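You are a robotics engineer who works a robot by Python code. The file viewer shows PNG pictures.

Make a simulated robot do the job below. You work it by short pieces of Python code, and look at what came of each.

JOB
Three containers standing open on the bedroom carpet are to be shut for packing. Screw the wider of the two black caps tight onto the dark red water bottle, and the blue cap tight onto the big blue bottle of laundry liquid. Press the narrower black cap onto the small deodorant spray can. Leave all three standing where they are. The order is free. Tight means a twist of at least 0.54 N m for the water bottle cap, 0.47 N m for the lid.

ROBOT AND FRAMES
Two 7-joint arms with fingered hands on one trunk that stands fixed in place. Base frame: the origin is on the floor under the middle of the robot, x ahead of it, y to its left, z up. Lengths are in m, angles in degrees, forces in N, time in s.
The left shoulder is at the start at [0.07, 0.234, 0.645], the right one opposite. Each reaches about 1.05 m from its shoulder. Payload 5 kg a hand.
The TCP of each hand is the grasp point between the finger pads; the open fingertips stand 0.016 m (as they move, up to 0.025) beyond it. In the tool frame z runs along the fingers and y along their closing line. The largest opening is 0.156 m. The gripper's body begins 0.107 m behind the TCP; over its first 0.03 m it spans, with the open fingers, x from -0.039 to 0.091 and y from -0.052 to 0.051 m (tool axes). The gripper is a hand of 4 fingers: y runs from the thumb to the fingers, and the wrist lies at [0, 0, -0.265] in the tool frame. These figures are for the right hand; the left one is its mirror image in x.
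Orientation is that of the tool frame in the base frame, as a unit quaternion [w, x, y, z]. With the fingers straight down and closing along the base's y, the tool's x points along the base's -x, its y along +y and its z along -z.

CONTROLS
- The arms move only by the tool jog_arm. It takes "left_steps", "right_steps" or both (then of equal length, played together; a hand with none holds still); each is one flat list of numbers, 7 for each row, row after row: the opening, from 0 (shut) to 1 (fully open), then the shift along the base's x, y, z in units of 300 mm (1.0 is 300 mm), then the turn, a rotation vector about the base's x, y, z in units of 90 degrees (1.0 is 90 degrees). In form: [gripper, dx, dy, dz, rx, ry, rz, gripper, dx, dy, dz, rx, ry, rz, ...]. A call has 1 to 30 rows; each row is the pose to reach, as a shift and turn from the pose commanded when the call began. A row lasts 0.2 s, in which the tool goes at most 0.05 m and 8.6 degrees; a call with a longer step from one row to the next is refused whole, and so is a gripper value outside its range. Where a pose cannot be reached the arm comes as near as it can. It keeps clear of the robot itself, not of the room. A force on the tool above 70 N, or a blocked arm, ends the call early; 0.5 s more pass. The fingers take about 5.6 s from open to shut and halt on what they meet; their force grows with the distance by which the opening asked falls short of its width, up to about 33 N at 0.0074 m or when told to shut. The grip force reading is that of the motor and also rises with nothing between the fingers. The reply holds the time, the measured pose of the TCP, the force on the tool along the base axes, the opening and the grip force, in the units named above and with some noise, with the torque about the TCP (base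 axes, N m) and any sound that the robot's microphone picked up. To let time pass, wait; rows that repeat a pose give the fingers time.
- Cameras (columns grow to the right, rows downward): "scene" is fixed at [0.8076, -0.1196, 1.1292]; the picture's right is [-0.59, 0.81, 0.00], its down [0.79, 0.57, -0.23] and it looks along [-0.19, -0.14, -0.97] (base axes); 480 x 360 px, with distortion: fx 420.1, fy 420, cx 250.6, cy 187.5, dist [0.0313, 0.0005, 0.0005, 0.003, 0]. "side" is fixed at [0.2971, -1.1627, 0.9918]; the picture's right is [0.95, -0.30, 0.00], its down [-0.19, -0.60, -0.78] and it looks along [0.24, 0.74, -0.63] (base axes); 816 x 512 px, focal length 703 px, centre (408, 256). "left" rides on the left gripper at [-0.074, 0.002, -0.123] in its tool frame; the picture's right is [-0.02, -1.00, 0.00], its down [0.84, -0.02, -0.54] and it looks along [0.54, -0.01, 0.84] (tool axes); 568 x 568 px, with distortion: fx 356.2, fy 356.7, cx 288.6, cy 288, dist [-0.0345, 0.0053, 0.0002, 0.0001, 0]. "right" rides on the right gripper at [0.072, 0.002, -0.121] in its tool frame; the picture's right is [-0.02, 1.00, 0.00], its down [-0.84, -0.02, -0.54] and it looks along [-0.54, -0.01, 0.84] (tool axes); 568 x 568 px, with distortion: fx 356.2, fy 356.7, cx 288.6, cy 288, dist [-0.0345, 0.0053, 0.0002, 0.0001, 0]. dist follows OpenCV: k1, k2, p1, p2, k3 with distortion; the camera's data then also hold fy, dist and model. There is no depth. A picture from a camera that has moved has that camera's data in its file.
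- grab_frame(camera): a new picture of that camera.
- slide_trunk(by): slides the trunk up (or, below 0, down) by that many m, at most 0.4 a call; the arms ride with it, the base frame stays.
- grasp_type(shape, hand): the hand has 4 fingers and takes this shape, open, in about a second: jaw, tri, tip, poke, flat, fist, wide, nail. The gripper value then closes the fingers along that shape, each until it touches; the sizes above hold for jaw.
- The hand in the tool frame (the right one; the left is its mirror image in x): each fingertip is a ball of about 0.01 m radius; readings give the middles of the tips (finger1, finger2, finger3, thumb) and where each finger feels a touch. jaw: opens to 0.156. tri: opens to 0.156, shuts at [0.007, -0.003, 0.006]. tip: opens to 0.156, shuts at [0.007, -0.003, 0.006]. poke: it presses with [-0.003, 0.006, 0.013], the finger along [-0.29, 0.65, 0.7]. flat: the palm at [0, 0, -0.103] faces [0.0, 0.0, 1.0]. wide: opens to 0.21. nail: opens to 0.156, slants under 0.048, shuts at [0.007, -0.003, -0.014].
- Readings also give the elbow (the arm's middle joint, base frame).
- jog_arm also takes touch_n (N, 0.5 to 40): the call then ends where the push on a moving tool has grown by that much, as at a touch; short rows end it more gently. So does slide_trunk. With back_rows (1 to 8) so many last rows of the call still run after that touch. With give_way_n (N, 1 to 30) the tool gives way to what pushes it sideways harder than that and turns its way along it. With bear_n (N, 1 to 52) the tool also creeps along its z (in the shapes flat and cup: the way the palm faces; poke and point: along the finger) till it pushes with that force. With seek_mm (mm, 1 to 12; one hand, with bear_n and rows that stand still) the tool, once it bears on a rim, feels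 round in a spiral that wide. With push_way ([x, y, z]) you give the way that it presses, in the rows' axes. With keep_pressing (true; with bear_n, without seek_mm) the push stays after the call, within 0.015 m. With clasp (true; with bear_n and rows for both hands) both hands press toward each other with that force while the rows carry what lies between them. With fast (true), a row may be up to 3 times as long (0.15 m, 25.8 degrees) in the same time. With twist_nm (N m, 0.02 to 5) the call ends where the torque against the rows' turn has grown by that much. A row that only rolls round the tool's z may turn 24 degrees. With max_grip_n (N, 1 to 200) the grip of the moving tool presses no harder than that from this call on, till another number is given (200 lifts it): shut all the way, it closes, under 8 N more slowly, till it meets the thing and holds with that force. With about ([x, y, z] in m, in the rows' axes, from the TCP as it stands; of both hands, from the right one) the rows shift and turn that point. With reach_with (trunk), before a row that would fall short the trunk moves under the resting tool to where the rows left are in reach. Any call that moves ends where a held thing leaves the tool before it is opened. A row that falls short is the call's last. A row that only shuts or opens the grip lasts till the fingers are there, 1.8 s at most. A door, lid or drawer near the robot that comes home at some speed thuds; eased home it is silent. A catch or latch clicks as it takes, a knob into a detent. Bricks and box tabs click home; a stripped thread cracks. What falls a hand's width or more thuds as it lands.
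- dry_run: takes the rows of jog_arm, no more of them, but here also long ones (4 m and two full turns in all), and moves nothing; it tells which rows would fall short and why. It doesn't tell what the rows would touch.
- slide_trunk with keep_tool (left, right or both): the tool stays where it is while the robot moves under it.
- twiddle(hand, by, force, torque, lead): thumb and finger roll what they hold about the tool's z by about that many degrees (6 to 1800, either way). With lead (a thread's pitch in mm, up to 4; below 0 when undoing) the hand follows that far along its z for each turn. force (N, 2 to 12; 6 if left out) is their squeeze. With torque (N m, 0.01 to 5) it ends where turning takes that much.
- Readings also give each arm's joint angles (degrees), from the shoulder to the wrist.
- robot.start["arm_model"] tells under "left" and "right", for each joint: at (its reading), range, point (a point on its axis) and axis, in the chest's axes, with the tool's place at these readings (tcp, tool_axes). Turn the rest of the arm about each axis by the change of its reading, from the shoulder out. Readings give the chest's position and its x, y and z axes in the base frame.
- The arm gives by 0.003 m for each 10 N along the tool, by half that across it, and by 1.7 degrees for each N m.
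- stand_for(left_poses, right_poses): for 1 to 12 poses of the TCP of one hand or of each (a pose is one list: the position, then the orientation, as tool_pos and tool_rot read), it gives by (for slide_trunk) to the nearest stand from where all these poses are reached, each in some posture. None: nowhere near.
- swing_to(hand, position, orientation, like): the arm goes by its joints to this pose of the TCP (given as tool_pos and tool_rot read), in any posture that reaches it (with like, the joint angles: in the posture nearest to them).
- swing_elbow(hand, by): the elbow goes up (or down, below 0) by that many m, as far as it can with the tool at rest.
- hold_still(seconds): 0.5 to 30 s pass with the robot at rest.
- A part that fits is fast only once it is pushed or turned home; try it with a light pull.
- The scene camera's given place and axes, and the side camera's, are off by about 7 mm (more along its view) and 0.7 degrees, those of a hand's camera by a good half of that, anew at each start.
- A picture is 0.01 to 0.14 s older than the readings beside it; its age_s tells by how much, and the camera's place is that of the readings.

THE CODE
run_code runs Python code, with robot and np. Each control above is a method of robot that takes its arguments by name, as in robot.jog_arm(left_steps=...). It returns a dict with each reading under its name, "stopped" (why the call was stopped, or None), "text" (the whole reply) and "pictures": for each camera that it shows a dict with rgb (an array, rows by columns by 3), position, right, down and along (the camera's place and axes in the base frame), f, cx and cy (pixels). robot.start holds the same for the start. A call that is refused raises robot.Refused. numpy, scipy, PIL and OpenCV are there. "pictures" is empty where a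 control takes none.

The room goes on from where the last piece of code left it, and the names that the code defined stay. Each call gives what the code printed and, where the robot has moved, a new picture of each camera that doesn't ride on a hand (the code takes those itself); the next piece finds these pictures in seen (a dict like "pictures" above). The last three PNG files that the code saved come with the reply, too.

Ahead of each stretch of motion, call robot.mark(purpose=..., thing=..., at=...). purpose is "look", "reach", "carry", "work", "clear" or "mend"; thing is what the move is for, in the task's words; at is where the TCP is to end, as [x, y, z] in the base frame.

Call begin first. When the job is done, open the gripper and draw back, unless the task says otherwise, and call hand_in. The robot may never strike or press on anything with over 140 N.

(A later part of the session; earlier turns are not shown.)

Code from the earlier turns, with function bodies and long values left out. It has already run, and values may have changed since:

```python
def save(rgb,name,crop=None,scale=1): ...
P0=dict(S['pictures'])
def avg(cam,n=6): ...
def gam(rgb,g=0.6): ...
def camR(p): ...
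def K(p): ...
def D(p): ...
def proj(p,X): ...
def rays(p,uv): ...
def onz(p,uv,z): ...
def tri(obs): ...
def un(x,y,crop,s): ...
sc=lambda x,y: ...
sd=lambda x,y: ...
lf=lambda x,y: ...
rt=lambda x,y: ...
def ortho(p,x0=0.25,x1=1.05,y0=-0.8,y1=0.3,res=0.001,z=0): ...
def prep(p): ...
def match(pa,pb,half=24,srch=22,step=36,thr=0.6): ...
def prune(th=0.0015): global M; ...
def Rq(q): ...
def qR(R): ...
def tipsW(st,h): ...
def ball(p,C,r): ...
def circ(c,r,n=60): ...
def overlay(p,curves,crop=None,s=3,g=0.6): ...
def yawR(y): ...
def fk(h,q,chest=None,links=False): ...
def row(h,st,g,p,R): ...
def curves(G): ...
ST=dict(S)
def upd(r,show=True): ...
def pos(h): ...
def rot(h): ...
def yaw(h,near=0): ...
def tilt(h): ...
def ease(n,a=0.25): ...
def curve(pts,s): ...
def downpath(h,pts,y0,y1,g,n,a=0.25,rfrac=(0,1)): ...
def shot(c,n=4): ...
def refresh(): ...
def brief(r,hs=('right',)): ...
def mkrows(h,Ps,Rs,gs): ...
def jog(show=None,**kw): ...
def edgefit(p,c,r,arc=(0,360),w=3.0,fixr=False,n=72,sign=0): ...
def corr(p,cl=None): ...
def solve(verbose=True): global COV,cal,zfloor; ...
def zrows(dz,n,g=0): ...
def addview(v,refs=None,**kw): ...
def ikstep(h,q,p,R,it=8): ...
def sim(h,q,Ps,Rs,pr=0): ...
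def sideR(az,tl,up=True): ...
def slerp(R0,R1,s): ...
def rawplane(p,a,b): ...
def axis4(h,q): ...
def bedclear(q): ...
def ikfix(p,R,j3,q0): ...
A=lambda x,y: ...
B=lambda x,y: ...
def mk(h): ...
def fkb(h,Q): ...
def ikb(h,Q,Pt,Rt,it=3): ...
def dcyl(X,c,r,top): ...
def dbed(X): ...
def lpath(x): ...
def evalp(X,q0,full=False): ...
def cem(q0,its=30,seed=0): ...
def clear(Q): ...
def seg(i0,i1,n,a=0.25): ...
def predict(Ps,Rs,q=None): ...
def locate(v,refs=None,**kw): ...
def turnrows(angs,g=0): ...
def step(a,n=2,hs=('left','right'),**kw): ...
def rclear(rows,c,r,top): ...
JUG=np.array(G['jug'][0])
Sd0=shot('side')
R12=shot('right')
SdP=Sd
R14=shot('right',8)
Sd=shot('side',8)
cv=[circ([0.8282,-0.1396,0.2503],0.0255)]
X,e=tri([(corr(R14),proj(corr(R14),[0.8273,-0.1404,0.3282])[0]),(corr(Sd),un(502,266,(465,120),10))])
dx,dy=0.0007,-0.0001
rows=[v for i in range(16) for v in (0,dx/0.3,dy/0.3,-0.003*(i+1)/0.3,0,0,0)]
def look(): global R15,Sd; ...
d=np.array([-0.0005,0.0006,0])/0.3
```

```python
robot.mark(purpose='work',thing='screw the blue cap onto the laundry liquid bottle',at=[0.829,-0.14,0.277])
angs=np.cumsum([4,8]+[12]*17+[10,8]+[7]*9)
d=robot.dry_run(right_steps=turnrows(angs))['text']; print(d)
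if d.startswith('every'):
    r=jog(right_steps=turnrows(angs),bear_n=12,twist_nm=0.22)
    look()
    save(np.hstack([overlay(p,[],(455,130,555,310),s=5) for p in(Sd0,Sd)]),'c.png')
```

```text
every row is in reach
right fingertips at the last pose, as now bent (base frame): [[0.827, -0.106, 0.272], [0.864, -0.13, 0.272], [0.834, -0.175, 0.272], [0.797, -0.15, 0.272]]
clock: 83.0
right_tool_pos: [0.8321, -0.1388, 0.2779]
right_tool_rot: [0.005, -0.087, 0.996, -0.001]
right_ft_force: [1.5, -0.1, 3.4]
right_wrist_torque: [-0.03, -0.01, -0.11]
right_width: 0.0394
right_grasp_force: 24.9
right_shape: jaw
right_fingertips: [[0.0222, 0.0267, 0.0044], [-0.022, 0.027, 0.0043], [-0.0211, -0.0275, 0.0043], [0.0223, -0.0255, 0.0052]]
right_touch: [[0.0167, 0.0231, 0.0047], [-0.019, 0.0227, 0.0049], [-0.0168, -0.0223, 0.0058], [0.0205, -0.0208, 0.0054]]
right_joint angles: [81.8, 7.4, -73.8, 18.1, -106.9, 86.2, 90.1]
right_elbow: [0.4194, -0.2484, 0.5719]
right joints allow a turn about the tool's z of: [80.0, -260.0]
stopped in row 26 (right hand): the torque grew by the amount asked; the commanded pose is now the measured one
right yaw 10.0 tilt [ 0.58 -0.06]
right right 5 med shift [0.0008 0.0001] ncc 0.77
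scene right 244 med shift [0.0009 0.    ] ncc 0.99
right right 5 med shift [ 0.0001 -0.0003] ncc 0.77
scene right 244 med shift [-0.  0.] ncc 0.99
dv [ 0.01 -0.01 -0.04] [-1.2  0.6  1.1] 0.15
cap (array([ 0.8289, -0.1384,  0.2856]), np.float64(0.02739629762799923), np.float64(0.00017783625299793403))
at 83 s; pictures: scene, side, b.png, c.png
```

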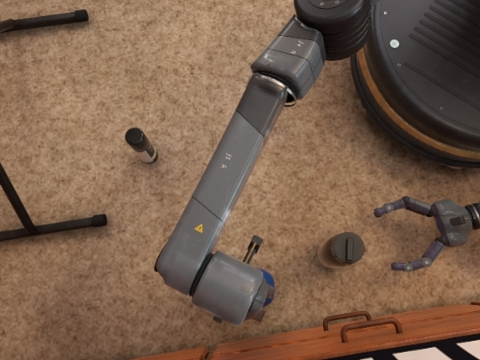

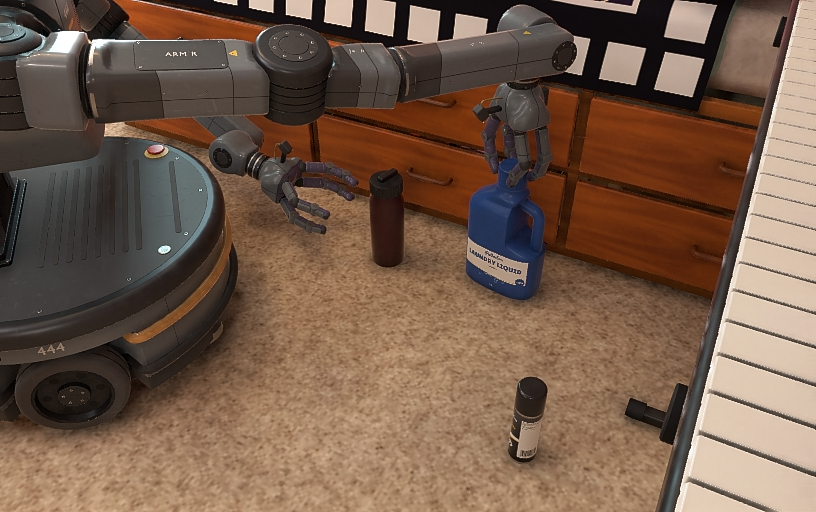

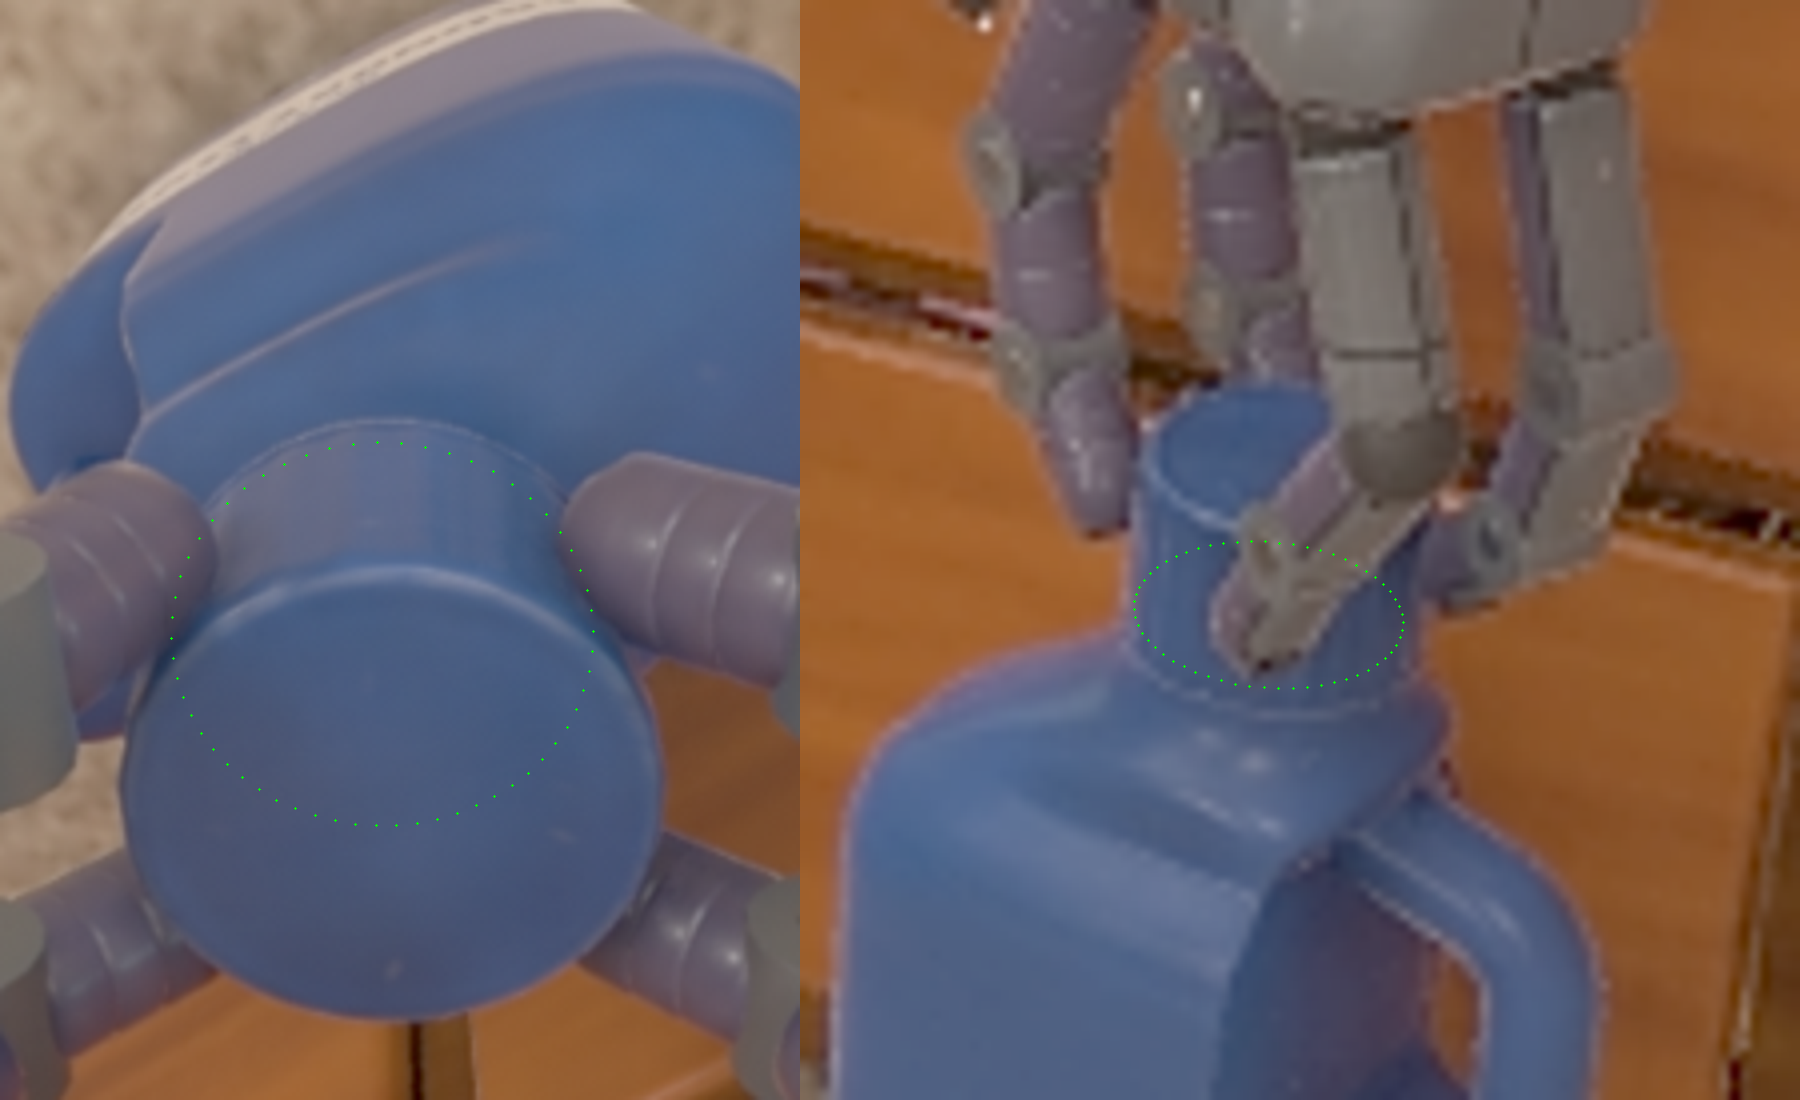

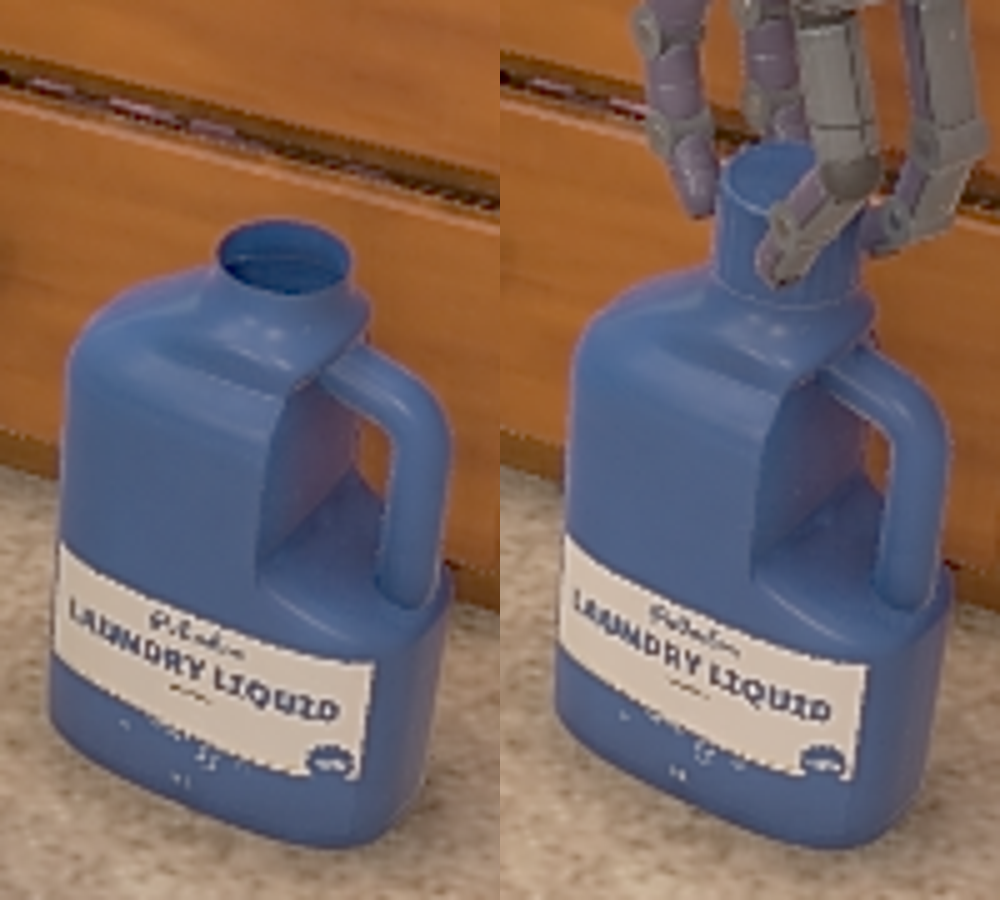

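```python
SdA=Sd
r=jog(right_steps=turnrows([0,0,0,0,0,2,4,6,8]),bear_n=34,max_grip_n=200)
look()
save(np.hstack([overlay(p,[],(455,130,555,310),s=5) for p in(Sd0,SdA,Sd)]),'c.png')
```

```text
clock: 85.1
right_tool_pos: [0.8322, -0.135, 0.2757]
right_tool_rot: [0.007, -0.027, 1.0, 0.001]
right_ft_force: [-6.3, -0.2, 32.3]
right_wrist_torque: [-0.13, 0.12, 0.24]
right_width: 0.04
right_grasp_force: 33.4
right_shape: jaw
right_fingertips: [[0.0222, 0.0267, 0.0044], [-0.022, 0.027, 0.0043], [-0.0218, -0.0255, 0.0048], [0.0229, -0.0257, 0.0041]]
right_touch: [[0.0189, 0.0231, 0.0054], [-0.0189, 0.0227, 0.0048], [-0.0174, -0.0222, 0.005], [0.0183, -0.0216, 0.0035]]
right_joint angles: [81.7, 6.3, -73.9, 16.2, -106.8, 85.6, 96.2]
right_elbow: [0.4211, -0.2402, 0.5763]
right joints allow a turn about the tool's z of: [70.0, -270.0]
right yaw 3.1 tilt [0.8  0.14]
right right 3 med shift [0.0005 0.0018] ncc 0.91
scene right 229 med shift [0.0009 0.0014] ncc 0.99
right right 3 med shift [0.0002 0.0002] ncc 0.91
scene right 227 med shift [-0. -0.] ncc 0.99
dv [-0.    0.01 -0.01] [-1.2 -0.7  1.7] 0.15
cap (array([ 0.8303, -0.1348,  0.2834]), np.float64(0.027939942799357416), np.float64(0.00022089403921191596))
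at 85 s; pictures: scene, side, b.png, c.png
```

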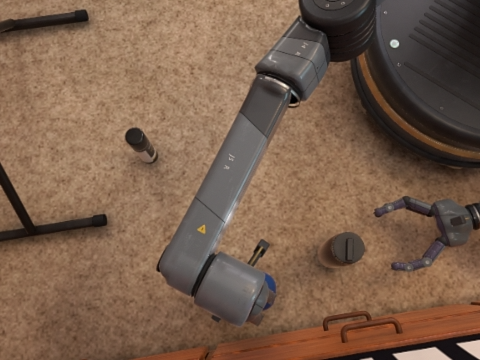

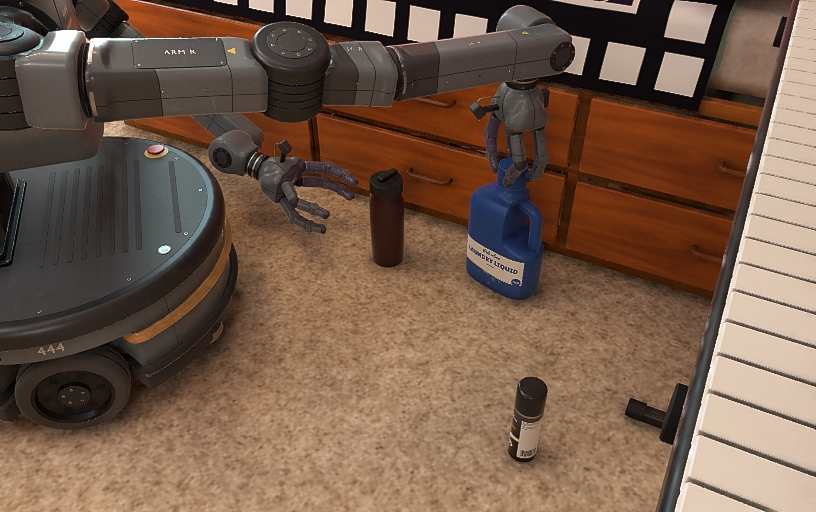

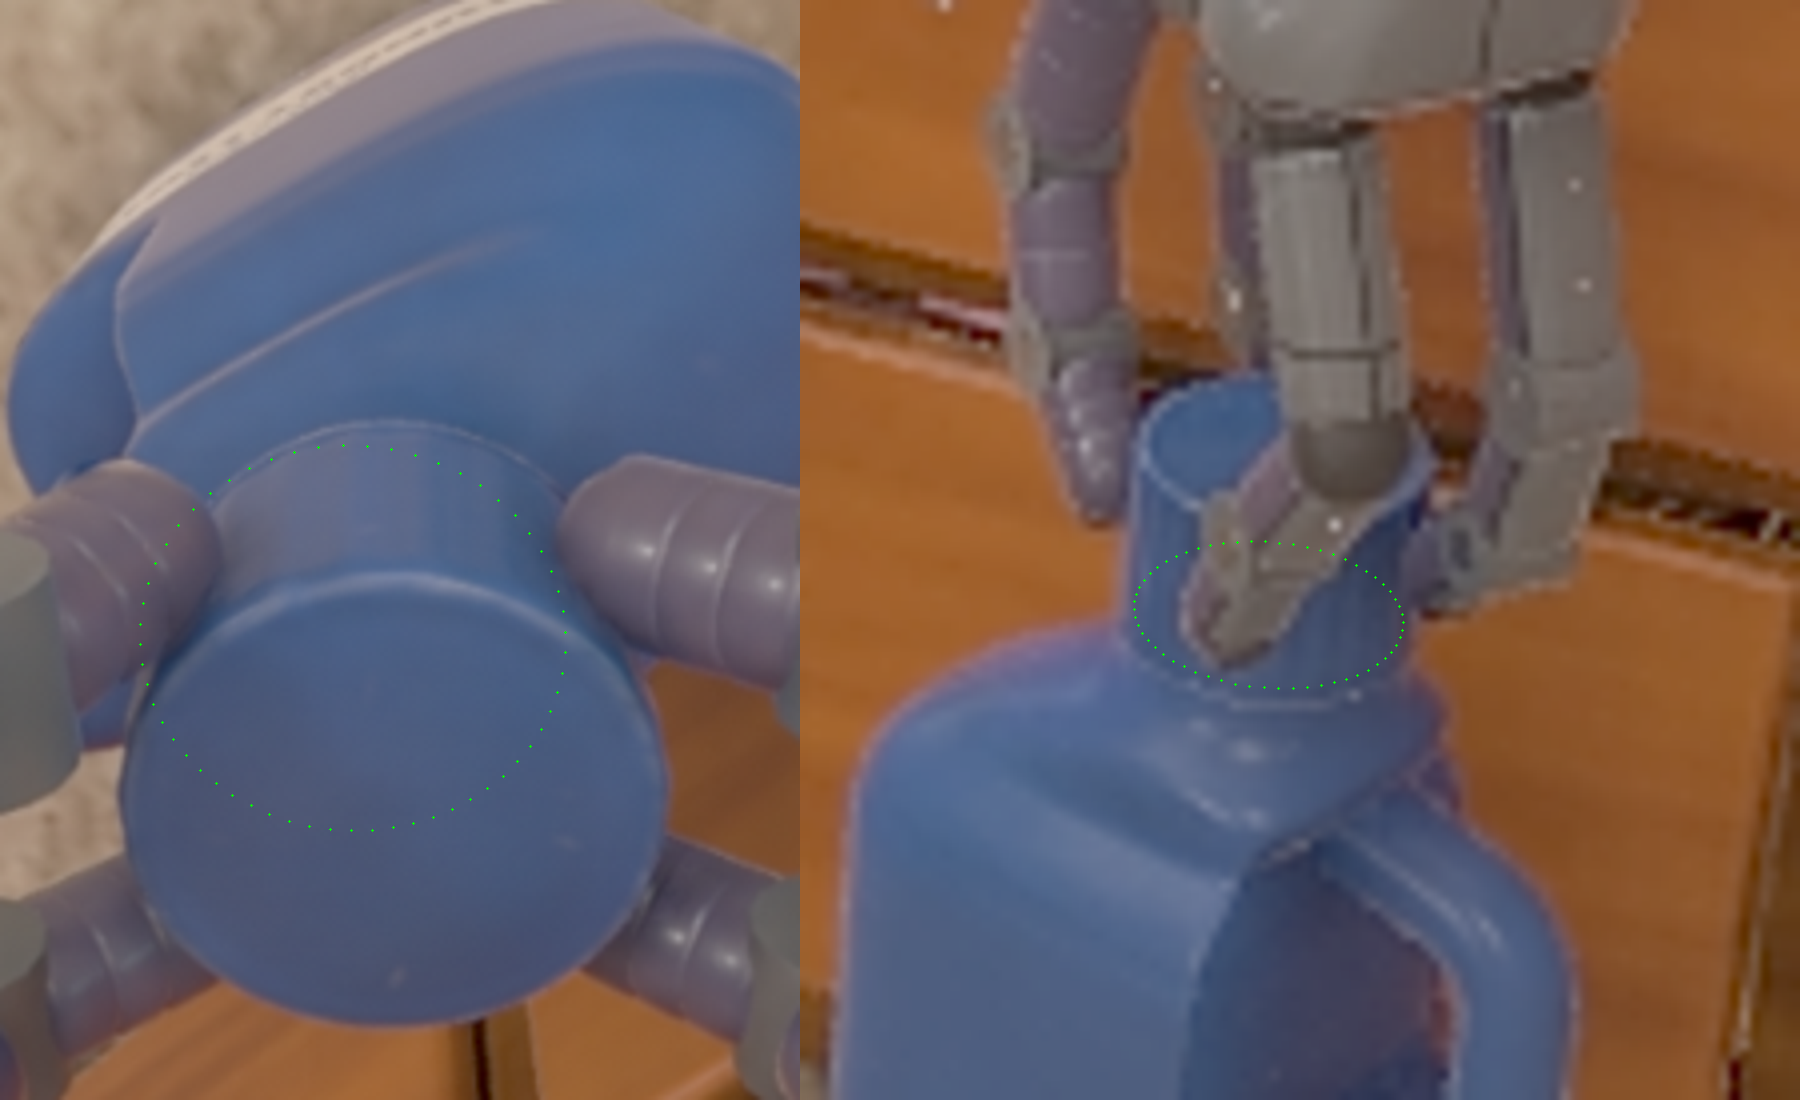

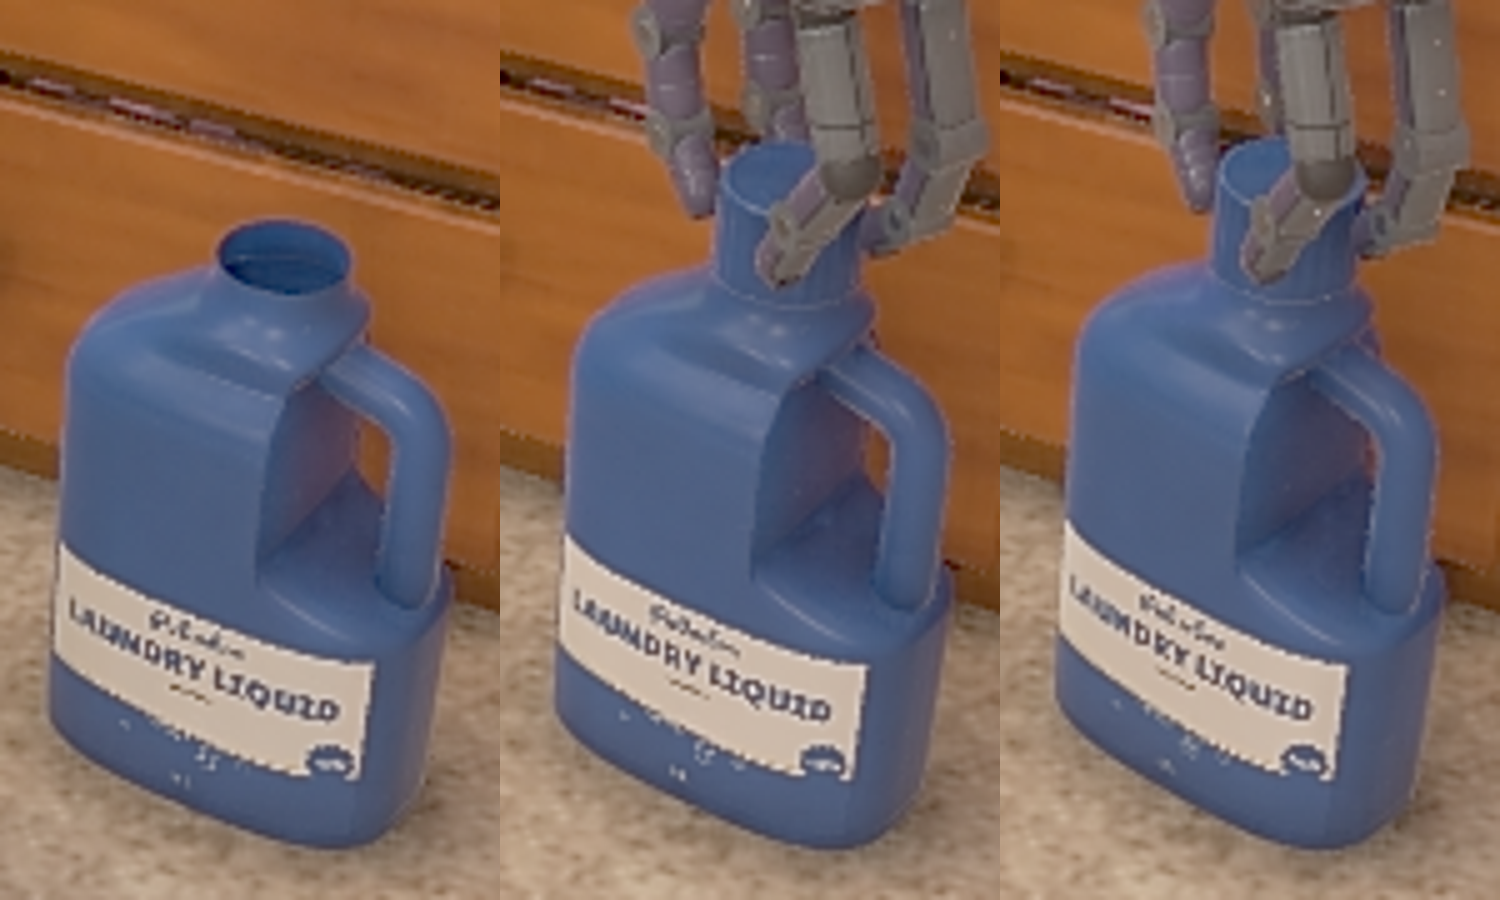

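```python
def nudge(d):
    d=np.array(d)/300
    r=robot.jog_arm(right_steps=[0,*(d/2),0,0,0,0,*d,0,0,0]); upd(r,False)
    print('F',ST['right_ft_force'],'T',ST['right_wrist_torque'],pos('right'),'yaw',round(yaw('right',0),1),tilt('right'),r['stopped'])
SdB=Sd
nudge([-3.6,-1.1,0])
look()
save(np.hstack([overlay(p,[],(455,130,555,310),s=5) for p in(Sd0,SdB,Sd)]),'c.png')
```

```text
F [3.5, 2.4, 30.1] T [-0.12, 0.07, 0.16] [ 0.8309 -0.1365  0.2761] yaw 2.9 [1.14 0.26] None
right right 3 med shift [0.0016 0.0011] ncc 0.91
scene right 228 med shift [0.0016 0.0006] ncc 0.98
right right 4 med shift [0.0001 0.0002] ncc 0.86
scene right 225 med shift [-0. -0.] ncc 0.99
dv [ 0.05 -0.04  0.  ] [-1.4  0.1  0.9] 0.15
cap (array([ 0.829 , -0.1353,  0.2838]), np.float64(0.027890569126390284), np.float64(0.00016381266605302626))
at 86 s; pictures: scene, side, b.png, c.png
```

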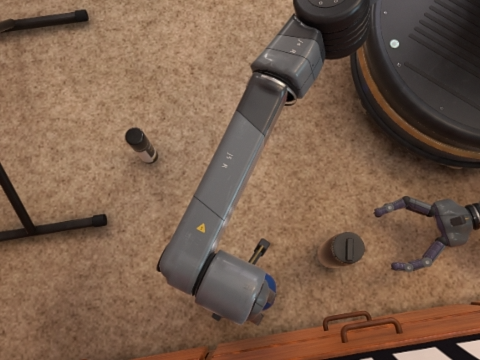

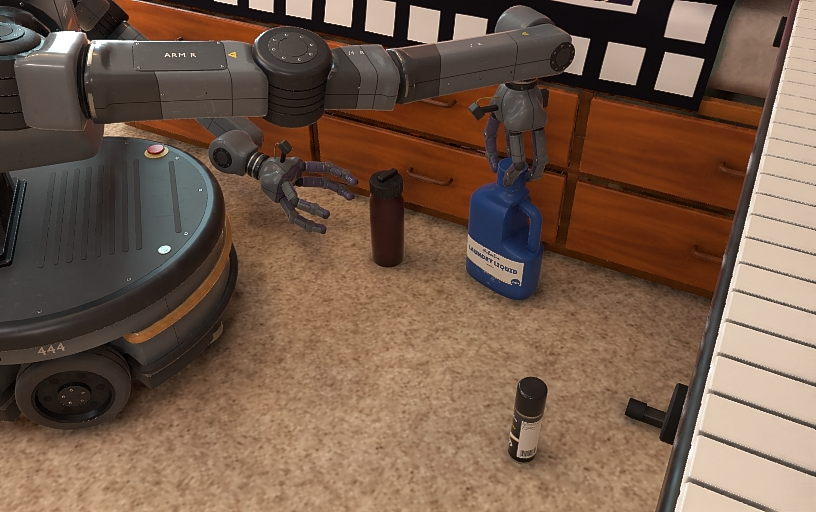

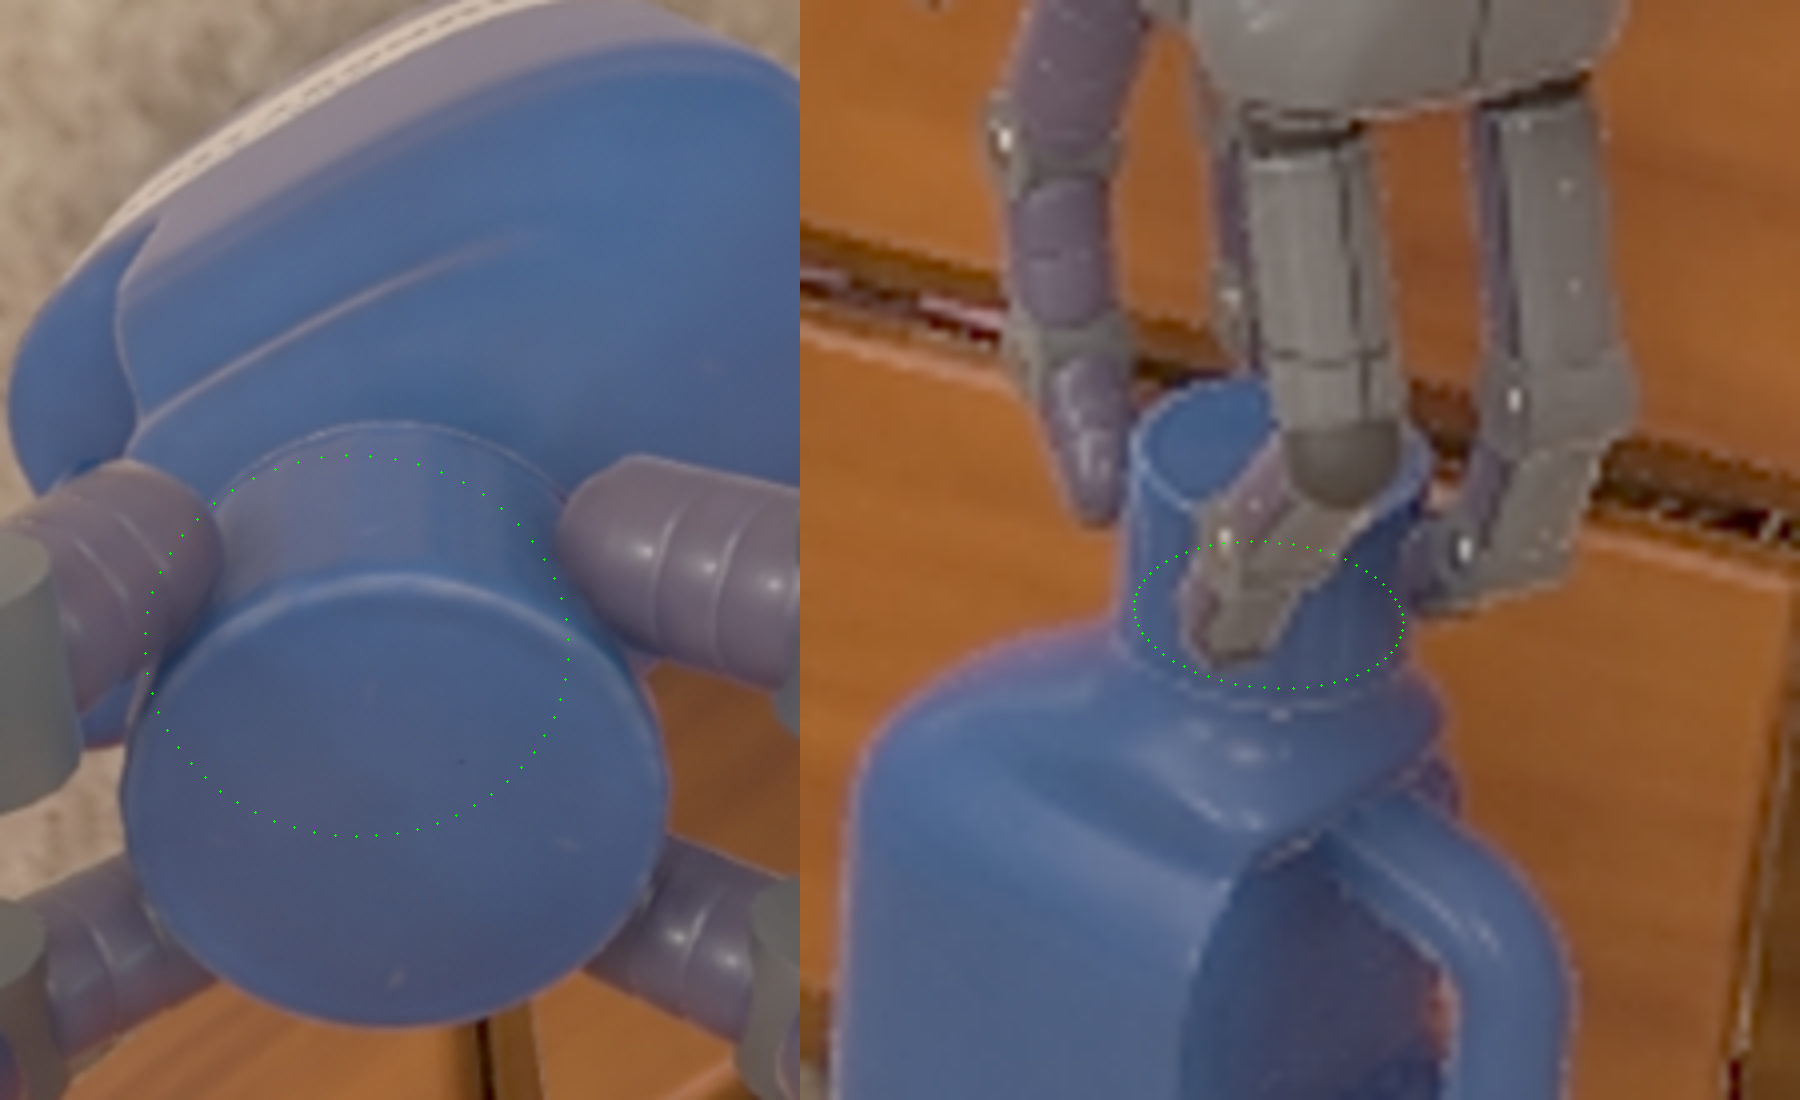

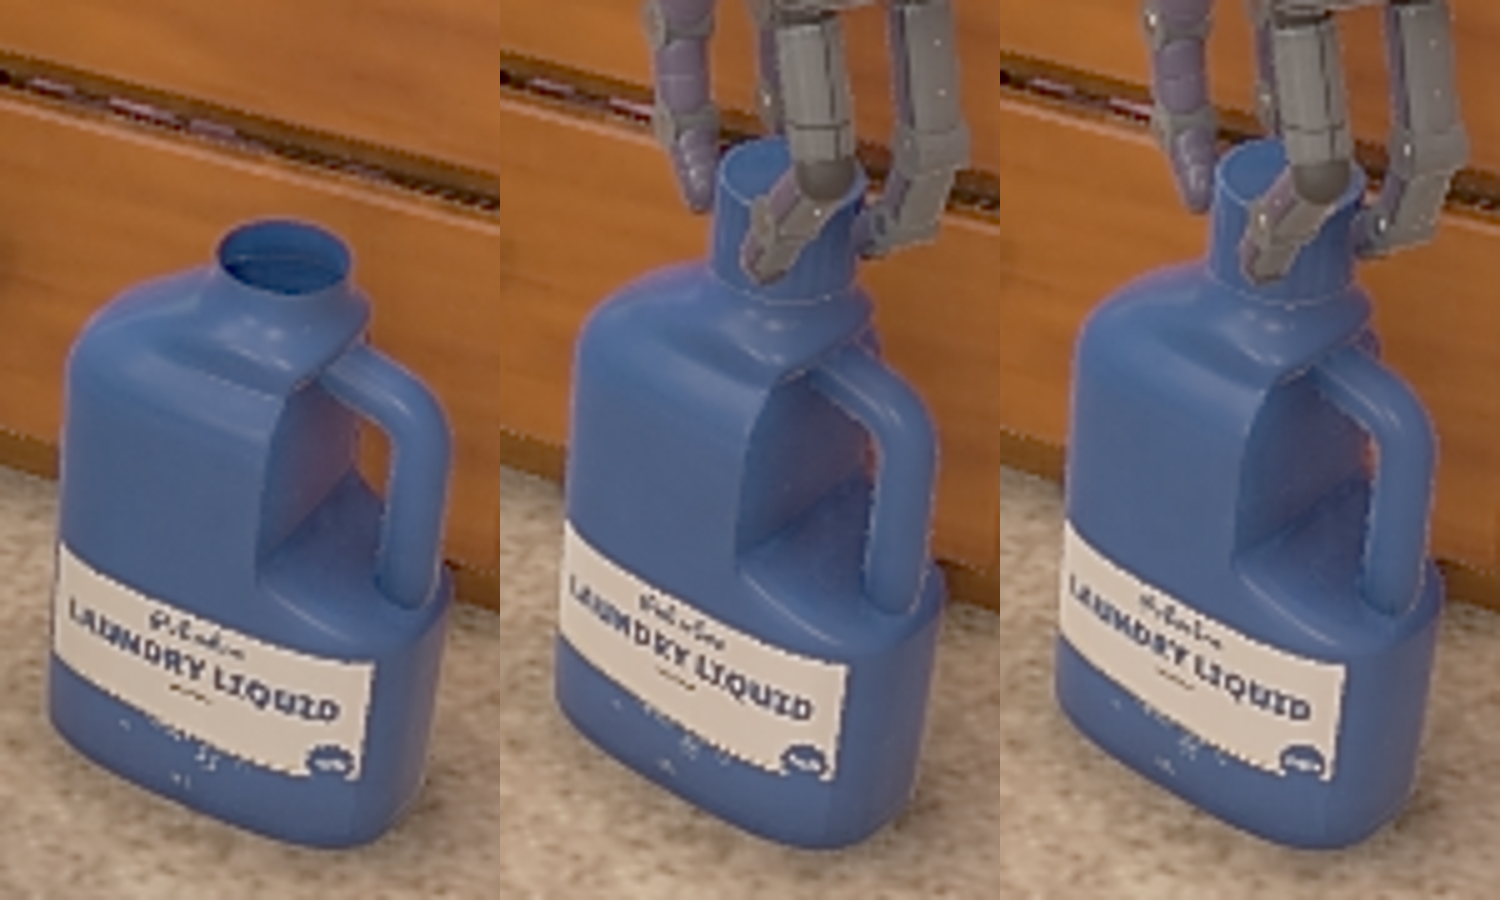

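```python
nudge([0.95,0.7,0])
F=ST['right_ft_force']
if np.hypot(F[0]+0.25,F[1]+0.4)<2.0:
    step(4,2)
SdC=Sd; look()
save(np.hstack([overlay(p,[],(455,130,555,310),s=5) for p in(Sd0,SdC,Sd)]),'c.png')
```

```text
F [0.7, 1.3, 30.5] T [-0.07, 0.09, 0.16] [ 0.8312 -0.1365  0.276 ] yaw 2.7 [0.91 0.25] None
step 4 yaw -0.8 T [-0.06, 0.07, 0.49] F [2.5, 1.5, 28.6] TL [0.01, 0.01, 0.01] [ 0.8311 -0.1367  0.276 ] None []
right right 1 med shift [ 0.0011 -0.0008] ncc 0.95
scene right 220 med shift [ 0.001  -0.0003] ncc 0.99
right right 1 med shift [0.0001 0.0002] ncc 0.95
scene right 218 med shift [ 0. -0.] ncc 0.99
dv [ 0.12  0.11 -0.18] [-0.7 -0.1 -0.5] 0.13
cap (array([ 0.8295, -0.1353,  0.2837]), np.float64(0.02787529741616293), np.float64(0.0001393041740080092))
at 87 s; pictures: scene, side, b.png, c.png
```

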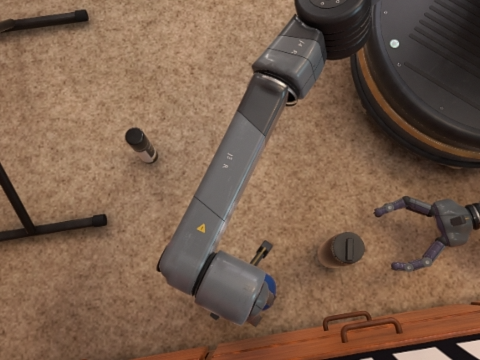

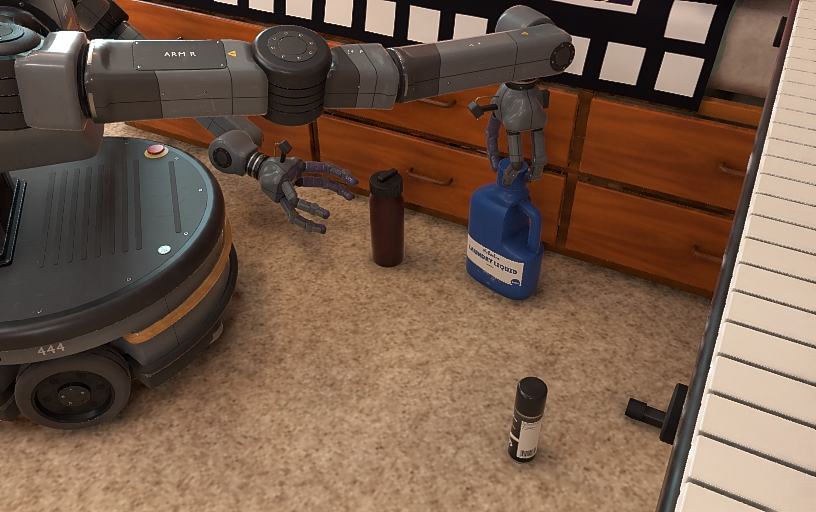

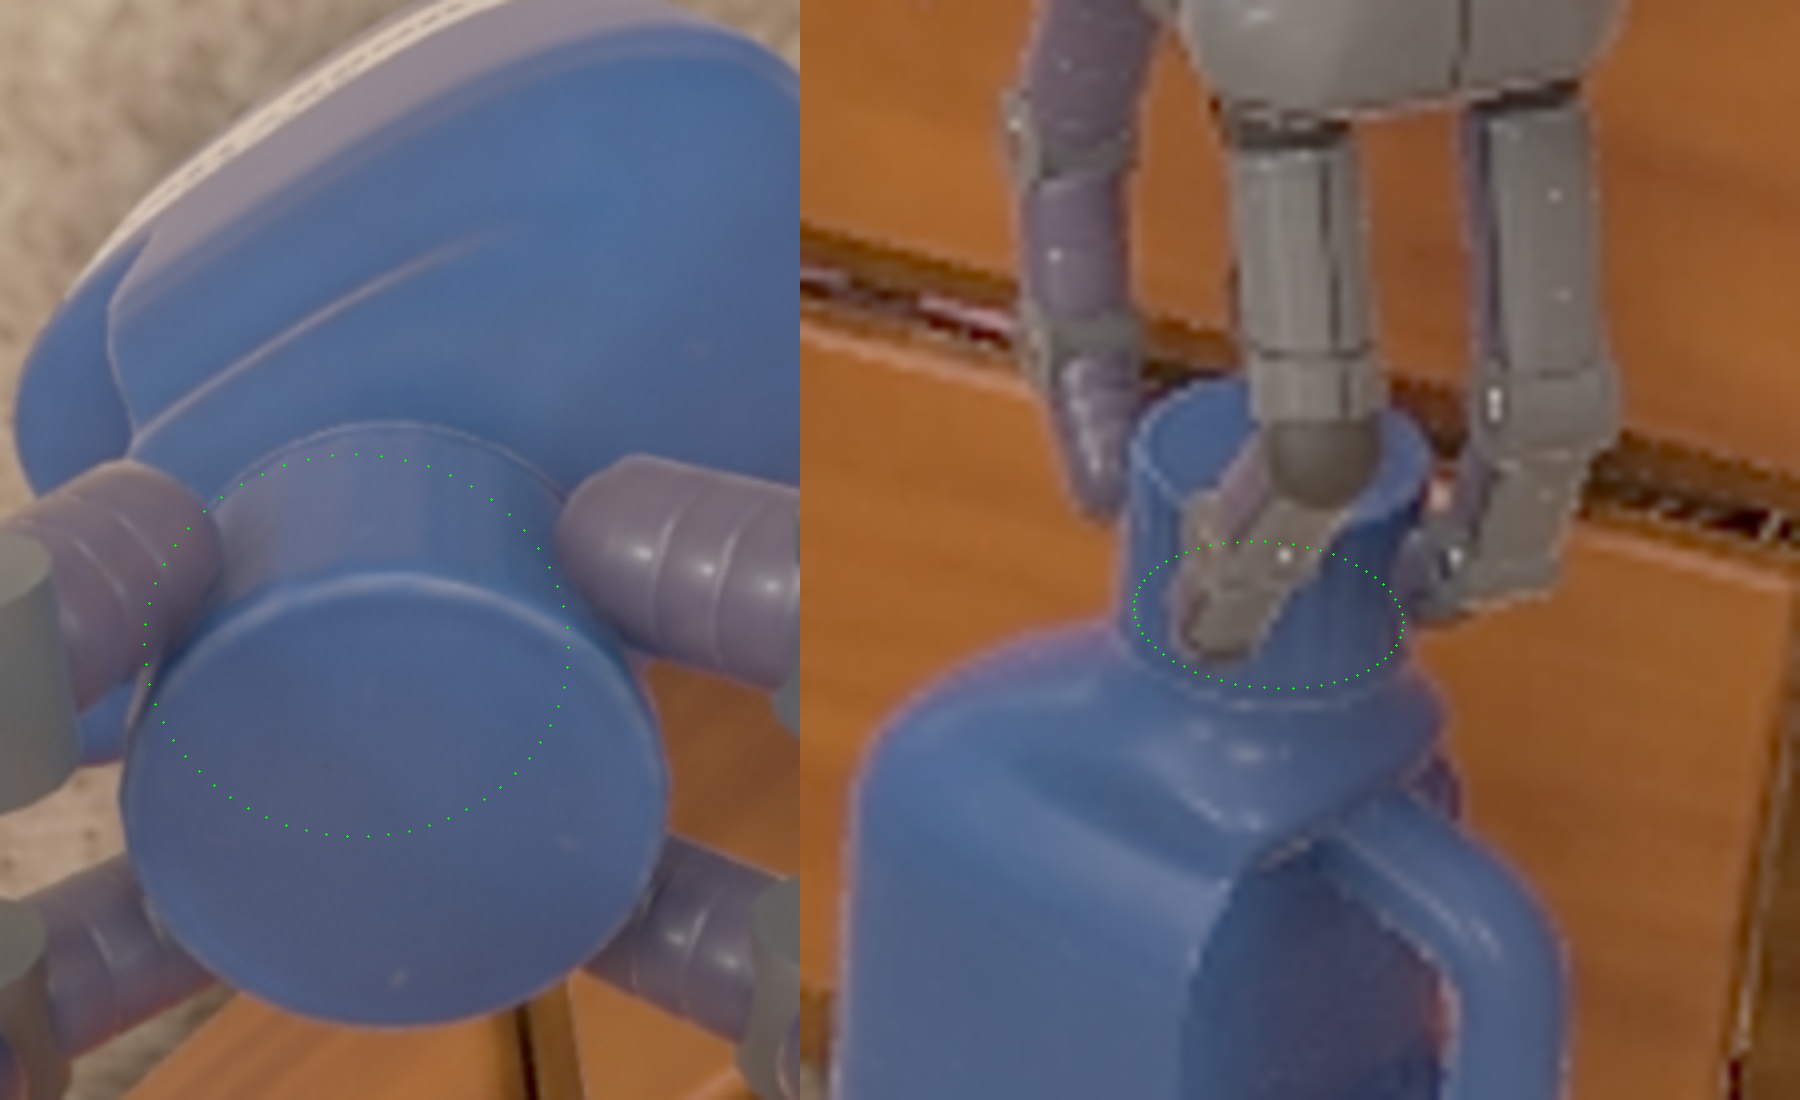

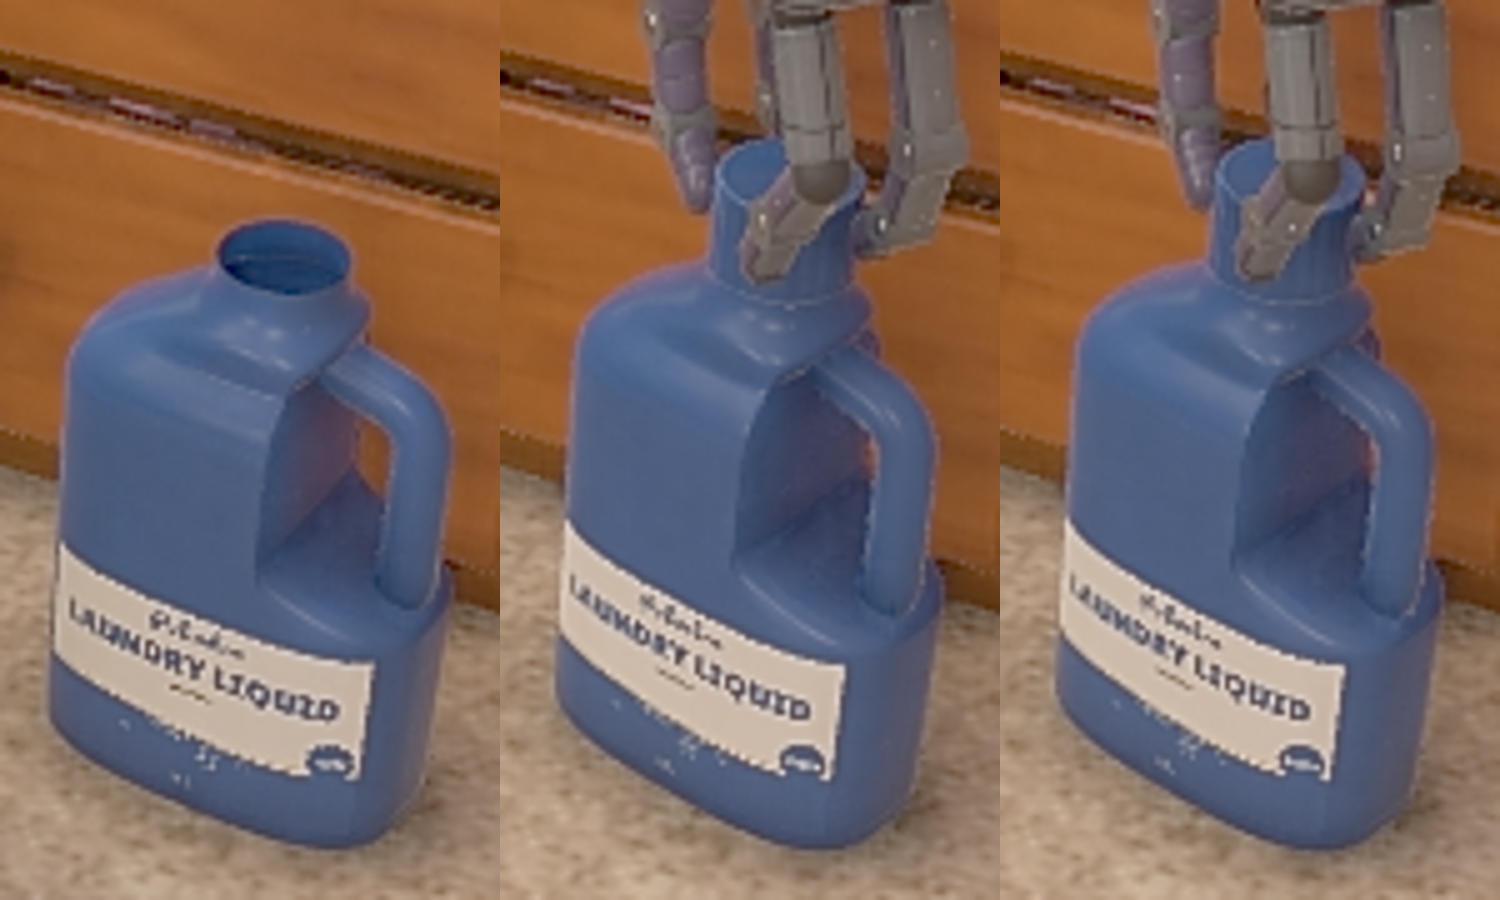

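```python
d=np.array([0.8,0.45,-1.0])/300
r=jog(right_steps=[0,*d,0,0,-1/90,0,*d,0,0,-2.5/90,0,*d,0,0,-4/90])
SdC=Sd; look()
save(np.hstack([overlay(p,[],(455,130,555,310),s=5) for p in(Sd0,SdC,Sd)]),'c.png')
```

```text
clock: 87.7
right_tool_pos: [0.8313, -0.1364, 0.2759]
right_tool_rot: [0.007, 0.041, 0.999, 0.002]
right_ft_force: [-0.9, -1.6, 31.9]
right_wrist_torque: [-0.13, 0.08, 0.65]
right_width: 0.04
right_grasp_force: 32.9
right_shape: jaw
right_fingertips: [[0.0222, 0.0267, 0.0044], [-0.022, 0.027, 0.0043], [-0.0218, -0.0255, 0.0048], [0.0229, -0.026, 0.0033]]
right_touch: [[0.0174, 0.0228, 0.0044], [-0.0193, 0.0223, 0.0043], [-0.0176, -0.0219, 0.0046], [0.0188, -0.0212, 0.0038]]
right_joint angles: [81.6, 6.7, -73.9, 16.9, -106.8, 85.7, 104.3]
right_elbow: [0.4216, -0.2431, 0.5758]
right joints allow a turn about the tool's z of: [60.0, -270.0]
right yaw -4.7 tilt [0.81 0.2 ]
right read-cmd [-0.0017 -0.0018  0.0012]
scene right 214 med shift [0.001  0.0008] ncc 0.98
scene right 212 med shift [-0. -0.] ncc 0.99
dv [ 0.11  0.08 -0.23] [-1.1 -0.4  0.5] 0.15
cap (array([ 0.8299, -0.135 ,  0.2836]), np.float64(0.027851313859714788), np.float64(0.00017887434675173397))
at 88 s; pictures: scene, side, b.png, c.png
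```

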